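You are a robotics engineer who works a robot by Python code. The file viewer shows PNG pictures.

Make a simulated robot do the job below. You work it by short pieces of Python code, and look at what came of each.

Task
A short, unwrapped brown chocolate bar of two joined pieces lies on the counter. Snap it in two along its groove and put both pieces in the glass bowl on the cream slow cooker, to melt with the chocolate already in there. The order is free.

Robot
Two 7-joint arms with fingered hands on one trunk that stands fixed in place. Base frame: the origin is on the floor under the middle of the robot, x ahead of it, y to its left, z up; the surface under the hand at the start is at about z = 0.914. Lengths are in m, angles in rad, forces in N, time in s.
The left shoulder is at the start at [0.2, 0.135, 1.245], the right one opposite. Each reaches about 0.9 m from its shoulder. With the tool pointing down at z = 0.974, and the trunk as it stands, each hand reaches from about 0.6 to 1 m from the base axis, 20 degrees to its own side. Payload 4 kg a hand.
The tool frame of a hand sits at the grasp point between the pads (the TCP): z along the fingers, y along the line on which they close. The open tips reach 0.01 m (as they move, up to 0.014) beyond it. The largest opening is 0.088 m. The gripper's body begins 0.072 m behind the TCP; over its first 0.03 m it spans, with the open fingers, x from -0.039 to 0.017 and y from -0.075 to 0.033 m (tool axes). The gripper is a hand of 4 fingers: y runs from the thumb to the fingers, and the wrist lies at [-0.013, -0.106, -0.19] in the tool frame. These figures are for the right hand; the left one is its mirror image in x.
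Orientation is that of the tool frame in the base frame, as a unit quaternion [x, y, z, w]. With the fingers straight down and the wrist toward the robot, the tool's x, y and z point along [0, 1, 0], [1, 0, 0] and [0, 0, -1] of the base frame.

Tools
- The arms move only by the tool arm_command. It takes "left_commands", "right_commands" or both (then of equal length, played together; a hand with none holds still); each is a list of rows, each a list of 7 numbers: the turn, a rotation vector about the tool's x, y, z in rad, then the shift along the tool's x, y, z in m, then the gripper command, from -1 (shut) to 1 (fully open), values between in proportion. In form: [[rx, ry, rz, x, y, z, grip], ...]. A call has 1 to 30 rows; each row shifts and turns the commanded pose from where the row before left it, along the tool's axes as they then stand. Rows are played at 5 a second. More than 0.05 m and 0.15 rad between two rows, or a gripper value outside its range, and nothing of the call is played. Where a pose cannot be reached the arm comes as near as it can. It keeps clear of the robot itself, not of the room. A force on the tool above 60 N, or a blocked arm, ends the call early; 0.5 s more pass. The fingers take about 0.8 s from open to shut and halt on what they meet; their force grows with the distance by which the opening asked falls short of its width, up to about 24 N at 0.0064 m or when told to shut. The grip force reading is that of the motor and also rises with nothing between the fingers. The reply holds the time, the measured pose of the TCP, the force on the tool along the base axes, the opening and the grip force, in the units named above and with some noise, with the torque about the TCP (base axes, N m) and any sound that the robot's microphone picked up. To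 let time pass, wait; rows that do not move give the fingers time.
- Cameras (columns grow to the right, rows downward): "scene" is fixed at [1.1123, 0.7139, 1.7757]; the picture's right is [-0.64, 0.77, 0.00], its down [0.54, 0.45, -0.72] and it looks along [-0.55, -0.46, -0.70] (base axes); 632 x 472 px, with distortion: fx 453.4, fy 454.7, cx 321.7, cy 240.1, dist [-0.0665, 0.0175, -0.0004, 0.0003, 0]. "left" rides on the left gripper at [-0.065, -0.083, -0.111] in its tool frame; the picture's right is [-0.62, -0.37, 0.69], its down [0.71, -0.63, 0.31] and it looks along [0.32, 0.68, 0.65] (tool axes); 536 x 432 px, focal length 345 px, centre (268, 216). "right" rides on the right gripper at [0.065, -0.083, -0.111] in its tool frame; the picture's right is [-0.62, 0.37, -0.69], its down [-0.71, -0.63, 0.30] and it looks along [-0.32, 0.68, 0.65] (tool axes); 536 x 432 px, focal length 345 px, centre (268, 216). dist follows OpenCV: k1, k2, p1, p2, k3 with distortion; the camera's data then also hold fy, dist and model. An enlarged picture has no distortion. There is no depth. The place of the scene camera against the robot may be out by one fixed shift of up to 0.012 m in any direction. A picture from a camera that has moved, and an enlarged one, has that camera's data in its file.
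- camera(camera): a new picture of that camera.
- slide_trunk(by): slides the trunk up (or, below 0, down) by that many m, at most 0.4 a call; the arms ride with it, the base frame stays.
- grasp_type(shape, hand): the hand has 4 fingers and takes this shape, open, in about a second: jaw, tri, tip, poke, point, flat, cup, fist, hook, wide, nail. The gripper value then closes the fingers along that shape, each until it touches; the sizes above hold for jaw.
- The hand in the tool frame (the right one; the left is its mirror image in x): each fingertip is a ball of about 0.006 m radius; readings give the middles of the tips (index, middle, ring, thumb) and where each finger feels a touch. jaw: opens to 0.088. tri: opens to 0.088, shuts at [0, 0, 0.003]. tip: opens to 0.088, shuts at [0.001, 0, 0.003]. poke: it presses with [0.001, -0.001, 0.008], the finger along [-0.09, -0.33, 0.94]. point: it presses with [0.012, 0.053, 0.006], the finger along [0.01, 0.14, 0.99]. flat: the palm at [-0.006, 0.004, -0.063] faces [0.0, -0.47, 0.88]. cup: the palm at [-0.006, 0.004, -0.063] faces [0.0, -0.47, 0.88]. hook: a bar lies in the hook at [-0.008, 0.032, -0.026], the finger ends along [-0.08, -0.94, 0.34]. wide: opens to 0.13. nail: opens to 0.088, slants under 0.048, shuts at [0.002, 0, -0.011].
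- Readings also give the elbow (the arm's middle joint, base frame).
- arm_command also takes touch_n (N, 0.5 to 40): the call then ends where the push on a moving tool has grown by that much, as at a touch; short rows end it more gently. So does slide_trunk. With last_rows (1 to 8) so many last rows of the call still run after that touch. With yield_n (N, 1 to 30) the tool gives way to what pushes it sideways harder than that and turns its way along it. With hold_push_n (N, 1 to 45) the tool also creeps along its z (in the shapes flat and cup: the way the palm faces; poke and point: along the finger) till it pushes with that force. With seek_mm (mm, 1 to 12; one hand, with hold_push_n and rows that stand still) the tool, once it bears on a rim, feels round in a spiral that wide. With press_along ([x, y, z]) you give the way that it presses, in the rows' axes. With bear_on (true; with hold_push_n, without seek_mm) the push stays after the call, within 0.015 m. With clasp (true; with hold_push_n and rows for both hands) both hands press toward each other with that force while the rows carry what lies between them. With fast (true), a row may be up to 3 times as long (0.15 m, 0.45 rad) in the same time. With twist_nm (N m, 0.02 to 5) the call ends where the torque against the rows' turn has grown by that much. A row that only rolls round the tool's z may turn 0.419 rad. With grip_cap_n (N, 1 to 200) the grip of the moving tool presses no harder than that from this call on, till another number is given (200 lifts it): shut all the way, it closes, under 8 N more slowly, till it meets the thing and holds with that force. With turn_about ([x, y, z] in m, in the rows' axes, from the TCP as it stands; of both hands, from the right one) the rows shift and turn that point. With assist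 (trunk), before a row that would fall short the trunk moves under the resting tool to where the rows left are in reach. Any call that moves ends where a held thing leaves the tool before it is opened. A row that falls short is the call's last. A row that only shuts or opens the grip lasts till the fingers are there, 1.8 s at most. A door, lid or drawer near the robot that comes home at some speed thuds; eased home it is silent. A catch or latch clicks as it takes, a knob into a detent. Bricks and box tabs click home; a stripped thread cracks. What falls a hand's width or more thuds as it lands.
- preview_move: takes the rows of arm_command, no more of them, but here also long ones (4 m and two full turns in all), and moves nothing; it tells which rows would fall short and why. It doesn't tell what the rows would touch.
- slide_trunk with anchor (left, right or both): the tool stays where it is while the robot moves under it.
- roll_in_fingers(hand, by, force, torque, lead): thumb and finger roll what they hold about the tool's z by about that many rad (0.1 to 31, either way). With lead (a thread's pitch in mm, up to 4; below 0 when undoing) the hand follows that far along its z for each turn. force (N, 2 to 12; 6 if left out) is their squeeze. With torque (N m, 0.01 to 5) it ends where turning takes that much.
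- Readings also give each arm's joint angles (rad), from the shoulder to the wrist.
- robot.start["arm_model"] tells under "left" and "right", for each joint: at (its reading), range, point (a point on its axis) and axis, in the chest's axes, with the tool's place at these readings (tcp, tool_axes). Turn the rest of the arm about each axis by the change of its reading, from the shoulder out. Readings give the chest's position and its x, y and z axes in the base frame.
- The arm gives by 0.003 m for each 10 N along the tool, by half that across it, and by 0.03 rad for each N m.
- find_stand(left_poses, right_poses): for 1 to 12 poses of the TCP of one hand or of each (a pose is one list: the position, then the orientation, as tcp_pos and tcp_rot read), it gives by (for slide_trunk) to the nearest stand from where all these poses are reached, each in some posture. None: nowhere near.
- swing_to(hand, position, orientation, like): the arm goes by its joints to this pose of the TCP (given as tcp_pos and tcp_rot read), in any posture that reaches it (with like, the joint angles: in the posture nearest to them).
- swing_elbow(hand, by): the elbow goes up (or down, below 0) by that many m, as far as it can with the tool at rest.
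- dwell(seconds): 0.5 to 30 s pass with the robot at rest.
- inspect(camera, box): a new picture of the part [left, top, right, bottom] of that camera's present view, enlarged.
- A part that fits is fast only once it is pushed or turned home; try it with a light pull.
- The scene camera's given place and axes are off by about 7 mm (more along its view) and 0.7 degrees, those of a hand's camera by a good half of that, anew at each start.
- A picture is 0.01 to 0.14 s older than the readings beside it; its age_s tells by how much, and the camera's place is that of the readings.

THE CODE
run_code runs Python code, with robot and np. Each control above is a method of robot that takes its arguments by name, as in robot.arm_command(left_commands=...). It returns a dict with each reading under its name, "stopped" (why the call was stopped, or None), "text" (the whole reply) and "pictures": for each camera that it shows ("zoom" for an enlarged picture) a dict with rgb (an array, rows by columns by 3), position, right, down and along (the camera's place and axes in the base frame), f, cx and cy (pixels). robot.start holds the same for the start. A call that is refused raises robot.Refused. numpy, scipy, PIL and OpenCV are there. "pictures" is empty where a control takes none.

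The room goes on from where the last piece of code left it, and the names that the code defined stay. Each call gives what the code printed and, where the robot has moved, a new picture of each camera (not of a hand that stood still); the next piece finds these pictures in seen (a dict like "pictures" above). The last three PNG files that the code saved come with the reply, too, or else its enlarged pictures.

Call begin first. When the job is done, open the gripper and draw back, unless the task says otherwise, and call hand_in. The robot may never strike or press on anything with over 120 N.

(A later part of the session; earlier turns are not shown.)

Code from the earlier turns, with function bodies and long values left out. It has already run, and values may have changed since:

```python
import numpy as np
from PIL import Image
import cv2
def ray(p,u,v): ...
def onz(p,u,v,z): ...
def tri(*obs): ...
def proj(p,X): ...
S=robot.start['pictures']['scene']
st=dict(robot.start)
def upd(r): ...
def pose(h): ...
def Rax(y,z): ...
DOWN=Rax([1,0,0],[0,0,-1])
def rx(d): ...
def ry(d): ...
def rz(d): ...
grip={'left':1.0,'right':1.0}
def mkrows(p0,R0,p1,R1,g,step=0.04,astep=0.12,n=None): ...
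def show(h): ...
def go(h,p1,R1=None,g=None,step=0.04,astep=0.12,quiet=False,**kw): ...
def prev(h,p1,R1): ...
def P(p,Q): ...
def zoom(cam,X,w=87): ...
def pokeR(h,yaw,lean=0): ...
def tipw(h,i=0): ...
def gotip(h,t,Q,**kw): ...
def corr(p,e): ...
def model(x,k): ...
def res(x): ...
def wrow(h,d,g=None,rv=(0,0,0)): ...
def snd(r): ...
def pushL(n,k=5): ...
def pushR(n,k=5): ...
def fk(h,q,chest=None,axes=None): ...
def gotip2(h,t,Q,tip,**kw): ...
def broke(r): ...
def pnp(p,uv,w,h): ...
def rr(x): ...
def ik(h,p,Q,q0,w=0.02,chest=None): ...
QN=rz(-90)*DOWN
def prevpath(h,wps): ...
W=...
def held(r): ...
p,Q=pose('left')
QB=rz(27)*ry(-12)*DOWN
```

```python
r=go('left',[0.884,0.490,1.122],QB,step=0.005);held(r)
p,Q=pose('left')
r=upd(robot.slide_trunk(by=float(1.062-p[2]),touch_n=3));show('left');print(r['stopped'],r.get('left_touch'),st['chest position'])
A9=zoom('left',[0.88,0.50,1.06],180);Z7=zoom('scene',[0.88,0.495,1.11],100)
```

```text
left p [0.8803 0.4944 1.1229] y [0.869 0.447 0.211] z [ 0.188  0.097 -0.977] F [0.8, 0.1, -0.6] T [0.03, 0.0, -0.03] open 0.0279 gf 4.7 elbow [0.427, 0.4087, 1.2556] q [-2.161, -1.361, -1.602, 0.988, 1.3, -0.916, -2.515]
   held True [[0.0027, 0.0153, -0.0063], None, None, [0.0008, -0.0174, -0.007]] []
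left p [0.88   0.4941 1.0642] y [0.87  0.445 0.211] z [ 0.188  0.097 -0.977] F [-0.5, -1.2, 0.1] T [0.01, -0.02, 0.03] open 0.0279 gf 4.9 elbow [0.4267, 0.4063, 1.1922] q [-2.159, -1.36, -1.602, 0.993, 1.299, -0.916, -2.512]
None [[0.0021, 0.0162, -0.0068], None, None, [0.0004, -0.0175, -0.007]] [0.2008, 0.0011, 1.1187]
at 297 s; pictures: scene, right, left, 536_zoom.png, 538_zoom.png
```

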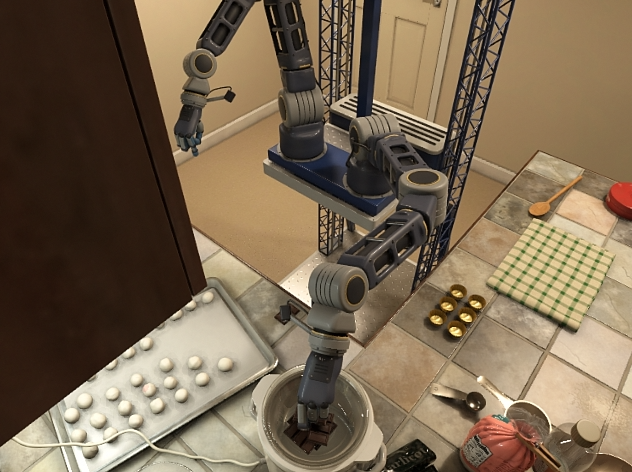

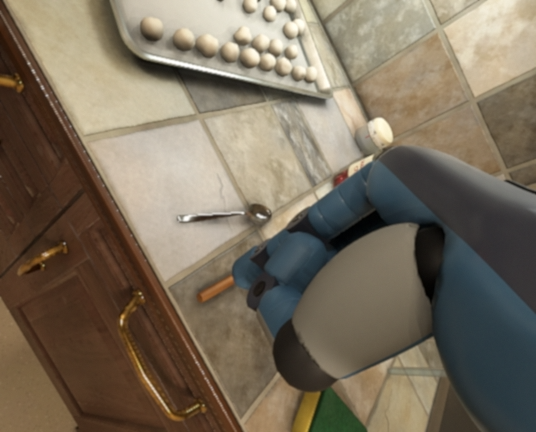

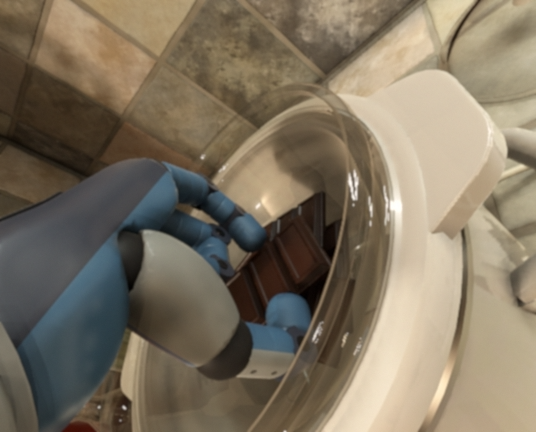

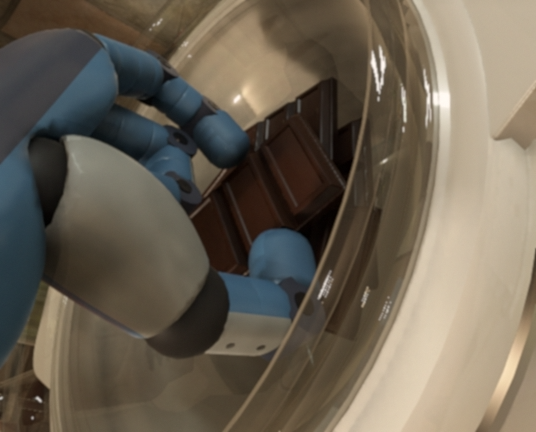

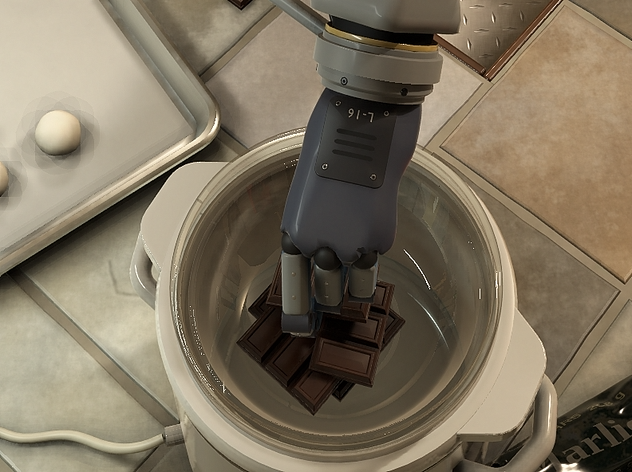

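```python
grip['left']=-0.05
r=upd(robot.arm_command(left_commands=[[0,0,0,0,0,0,-0.05]]*6));print(st['left_opening'],snd(r),r['stopped'],r.get('left_touch'),st['left_force'])
r=upd(robot.slide_trunk(by=0.03,touch_n=4));show('left');print(r['stopped'],r.get('left_touch'))
A9=zoom('left',[0.88,0.50,1.06],180)
r=upd(robot.slide_trunk(by=0.08));show('left')
A10=zoom('left',[0.88,0.50,1.06],150);Z7=zoom('scene',[0.88,0.495,1.11],100)
```

```text
0.0417 [] None None [-0.8, -0.6, -0.4]
left p [0.881  0.4945 1.0935] y [0.87  0.445 0.211] z [ 0.188  0.097 -0.977] F [-0.3, -0.5, 0.1] T [-0.03, -0.02, 0.01] open 0.0417 gf 0.1 elbow [0.4284, 0.4073, 1.2193] q [-2.161, -1.358, -1.599, 0.99, 1.3, -0.92, -2.515]
None None
left p [0.8804 0.4949 1.1717] y [0.871 0.445 0.209] z [ 0.185  0.097 -0.978] F [0.7, 0.1, 0.6] T [0.01, -0.01, 0.02] open 0.0417 gf 0.0 elbow [0.4258, 0.406, 1.3036] q [-2.159, -1.36, -1.606, 0.991, 1.3, -0.915, -2.512]
at 303 s; pictures: scene, right, left, 543_zoom.png, 546_zoom.png, 548_zoom.png
```

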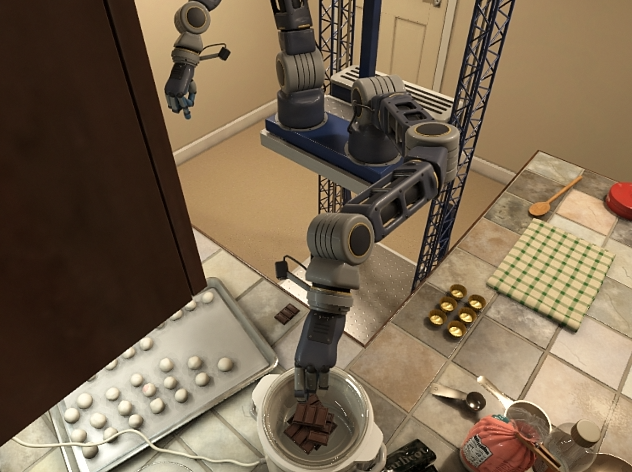

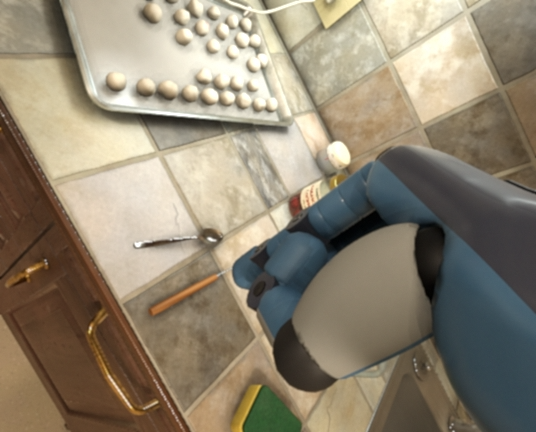

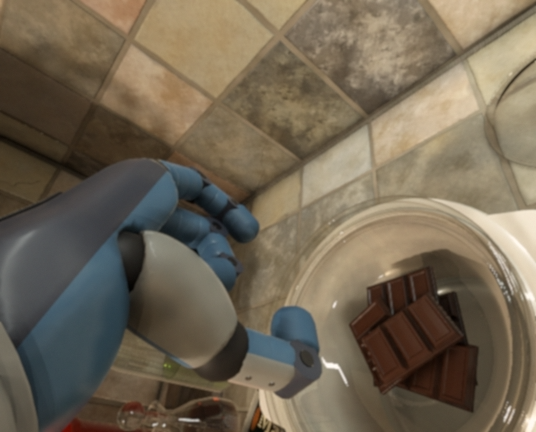

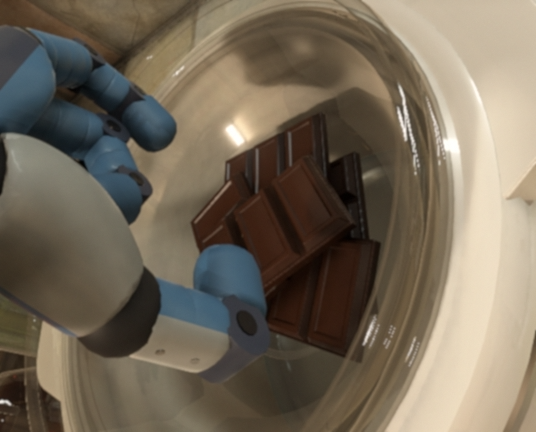

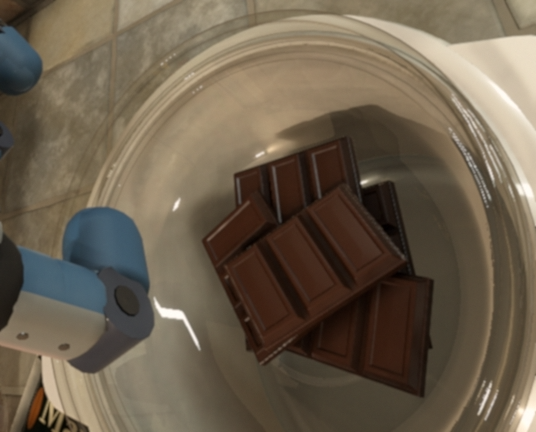

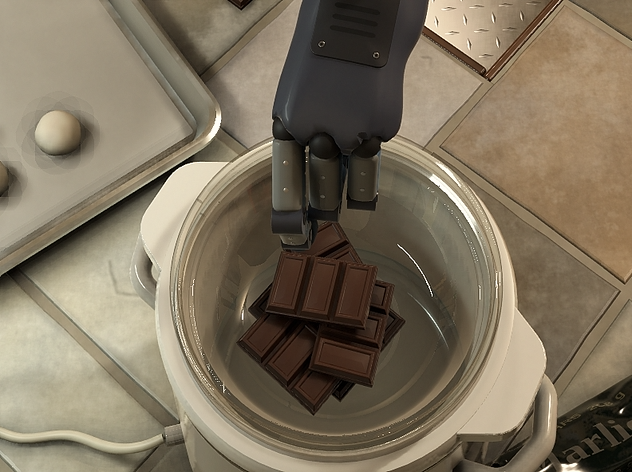

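```python
go('left',[0.77,0.43,1.20],rz(15)*ry(-12)*DOWN,step=0.02,astep=0.08)
go('left',[0.60,0.38,1.25],DOWN,step=0.03,astep=0.08)
r=upd(robot.grasp_type(shape='jaw',hand='left'));r=upd(robot.grasp_type(shape='jaw',hand='right'))
grip['left']=1.0
r=upd(robot.arm_command(left_commands=[[0,0,0,0,0,0,1.0]]*3,right_commands=[[0,0,0,0,0,0,1.0]]*3,grip_cap_n=200))
r=upd(robot.dwell(seconds=3));print(st['left_opening'],st['right_opening'],snd(r))
Sn=robot.camera(camera='scene')['pictures']['scene']
dif=np.abs(cv2.GaussianBlur(Sn['rgb'],(3,3),0).astype(int)-cv2.GaussianBlur(S['rgb'],(3,3),0).astype(int)).max(2)
Image.fromarray(np.clip(dif*3,0,255).astype(np.uint8)).save('diff.png')
Zb=robot.inspect(camera='scene',box=[230,340,406,472])['pictures']['zoom'];Image.fromarray(Zb['rgb']).save('bowl.png')
Zp=robot.inspect(camera='scene',box=[240,275,320,335])['pictures']['zoom'];Image.fromarray(Zp['rgb']).save('prop.png')
```

```text
left p [0.77   0.4308 1.2006] y [0.943 0.256 0.214] z [ 0.206  0.057 -0.977] F [-0.1, -0.8, 0.2] T [0.01, 0.04, 0.03] open 0.0417 gf 0.1 elbow [0.3081, 0.4503, 1.3682] q [-1.785, -1.173, -1.604, 1.63, 1.412, -0.806, -2.381]
left p [0.5988 0.3801 1.2518] y [ 1.    -0.    -0.004] z [-0.004 -0.001 -1.   ] F [0.2, 0.1, -0.3] T [0.0, -0.01, -0.01] open 0.0417 gf 0.1 elbow [0.1817, 0.4524, 1.3975] q [-1.398, -1.108, -1.278, 1.95, 1.904, -1.035, -2.794]
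0.0824 0.0822 []
at 312 s; pictures: scene, right, left, diff.png, bowl.png, prop.png
```

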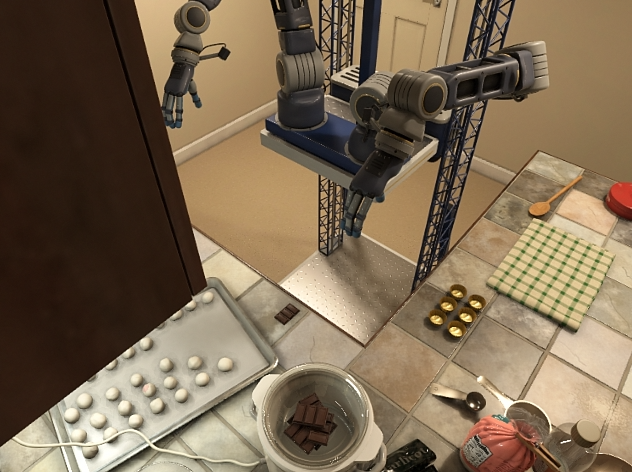

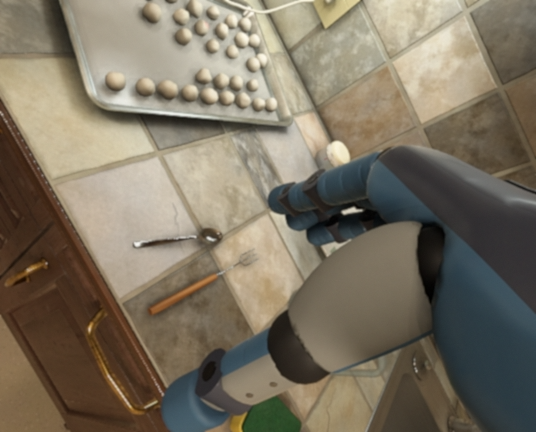

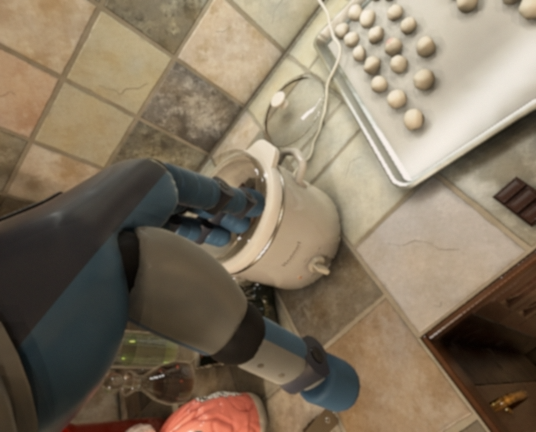

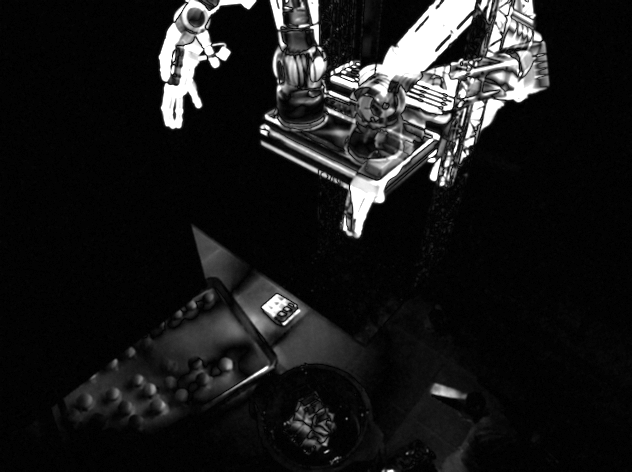

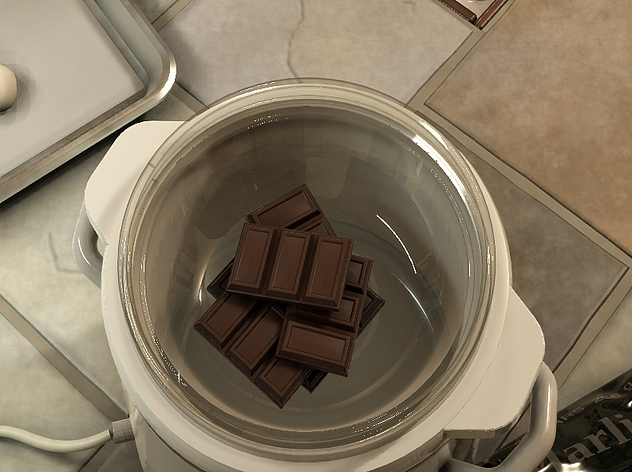

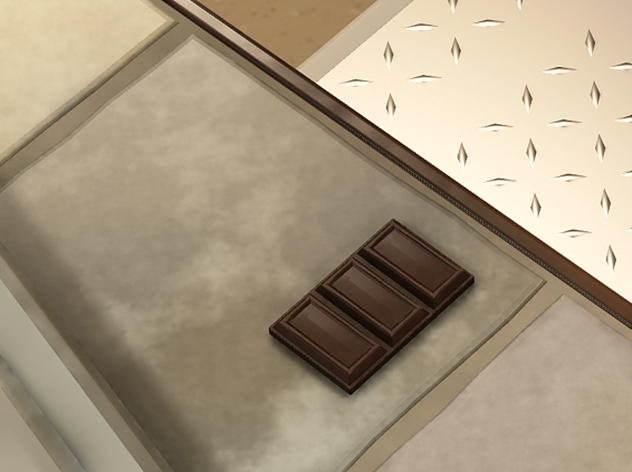

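Request:
hand_in()

```text
Handed in.
```

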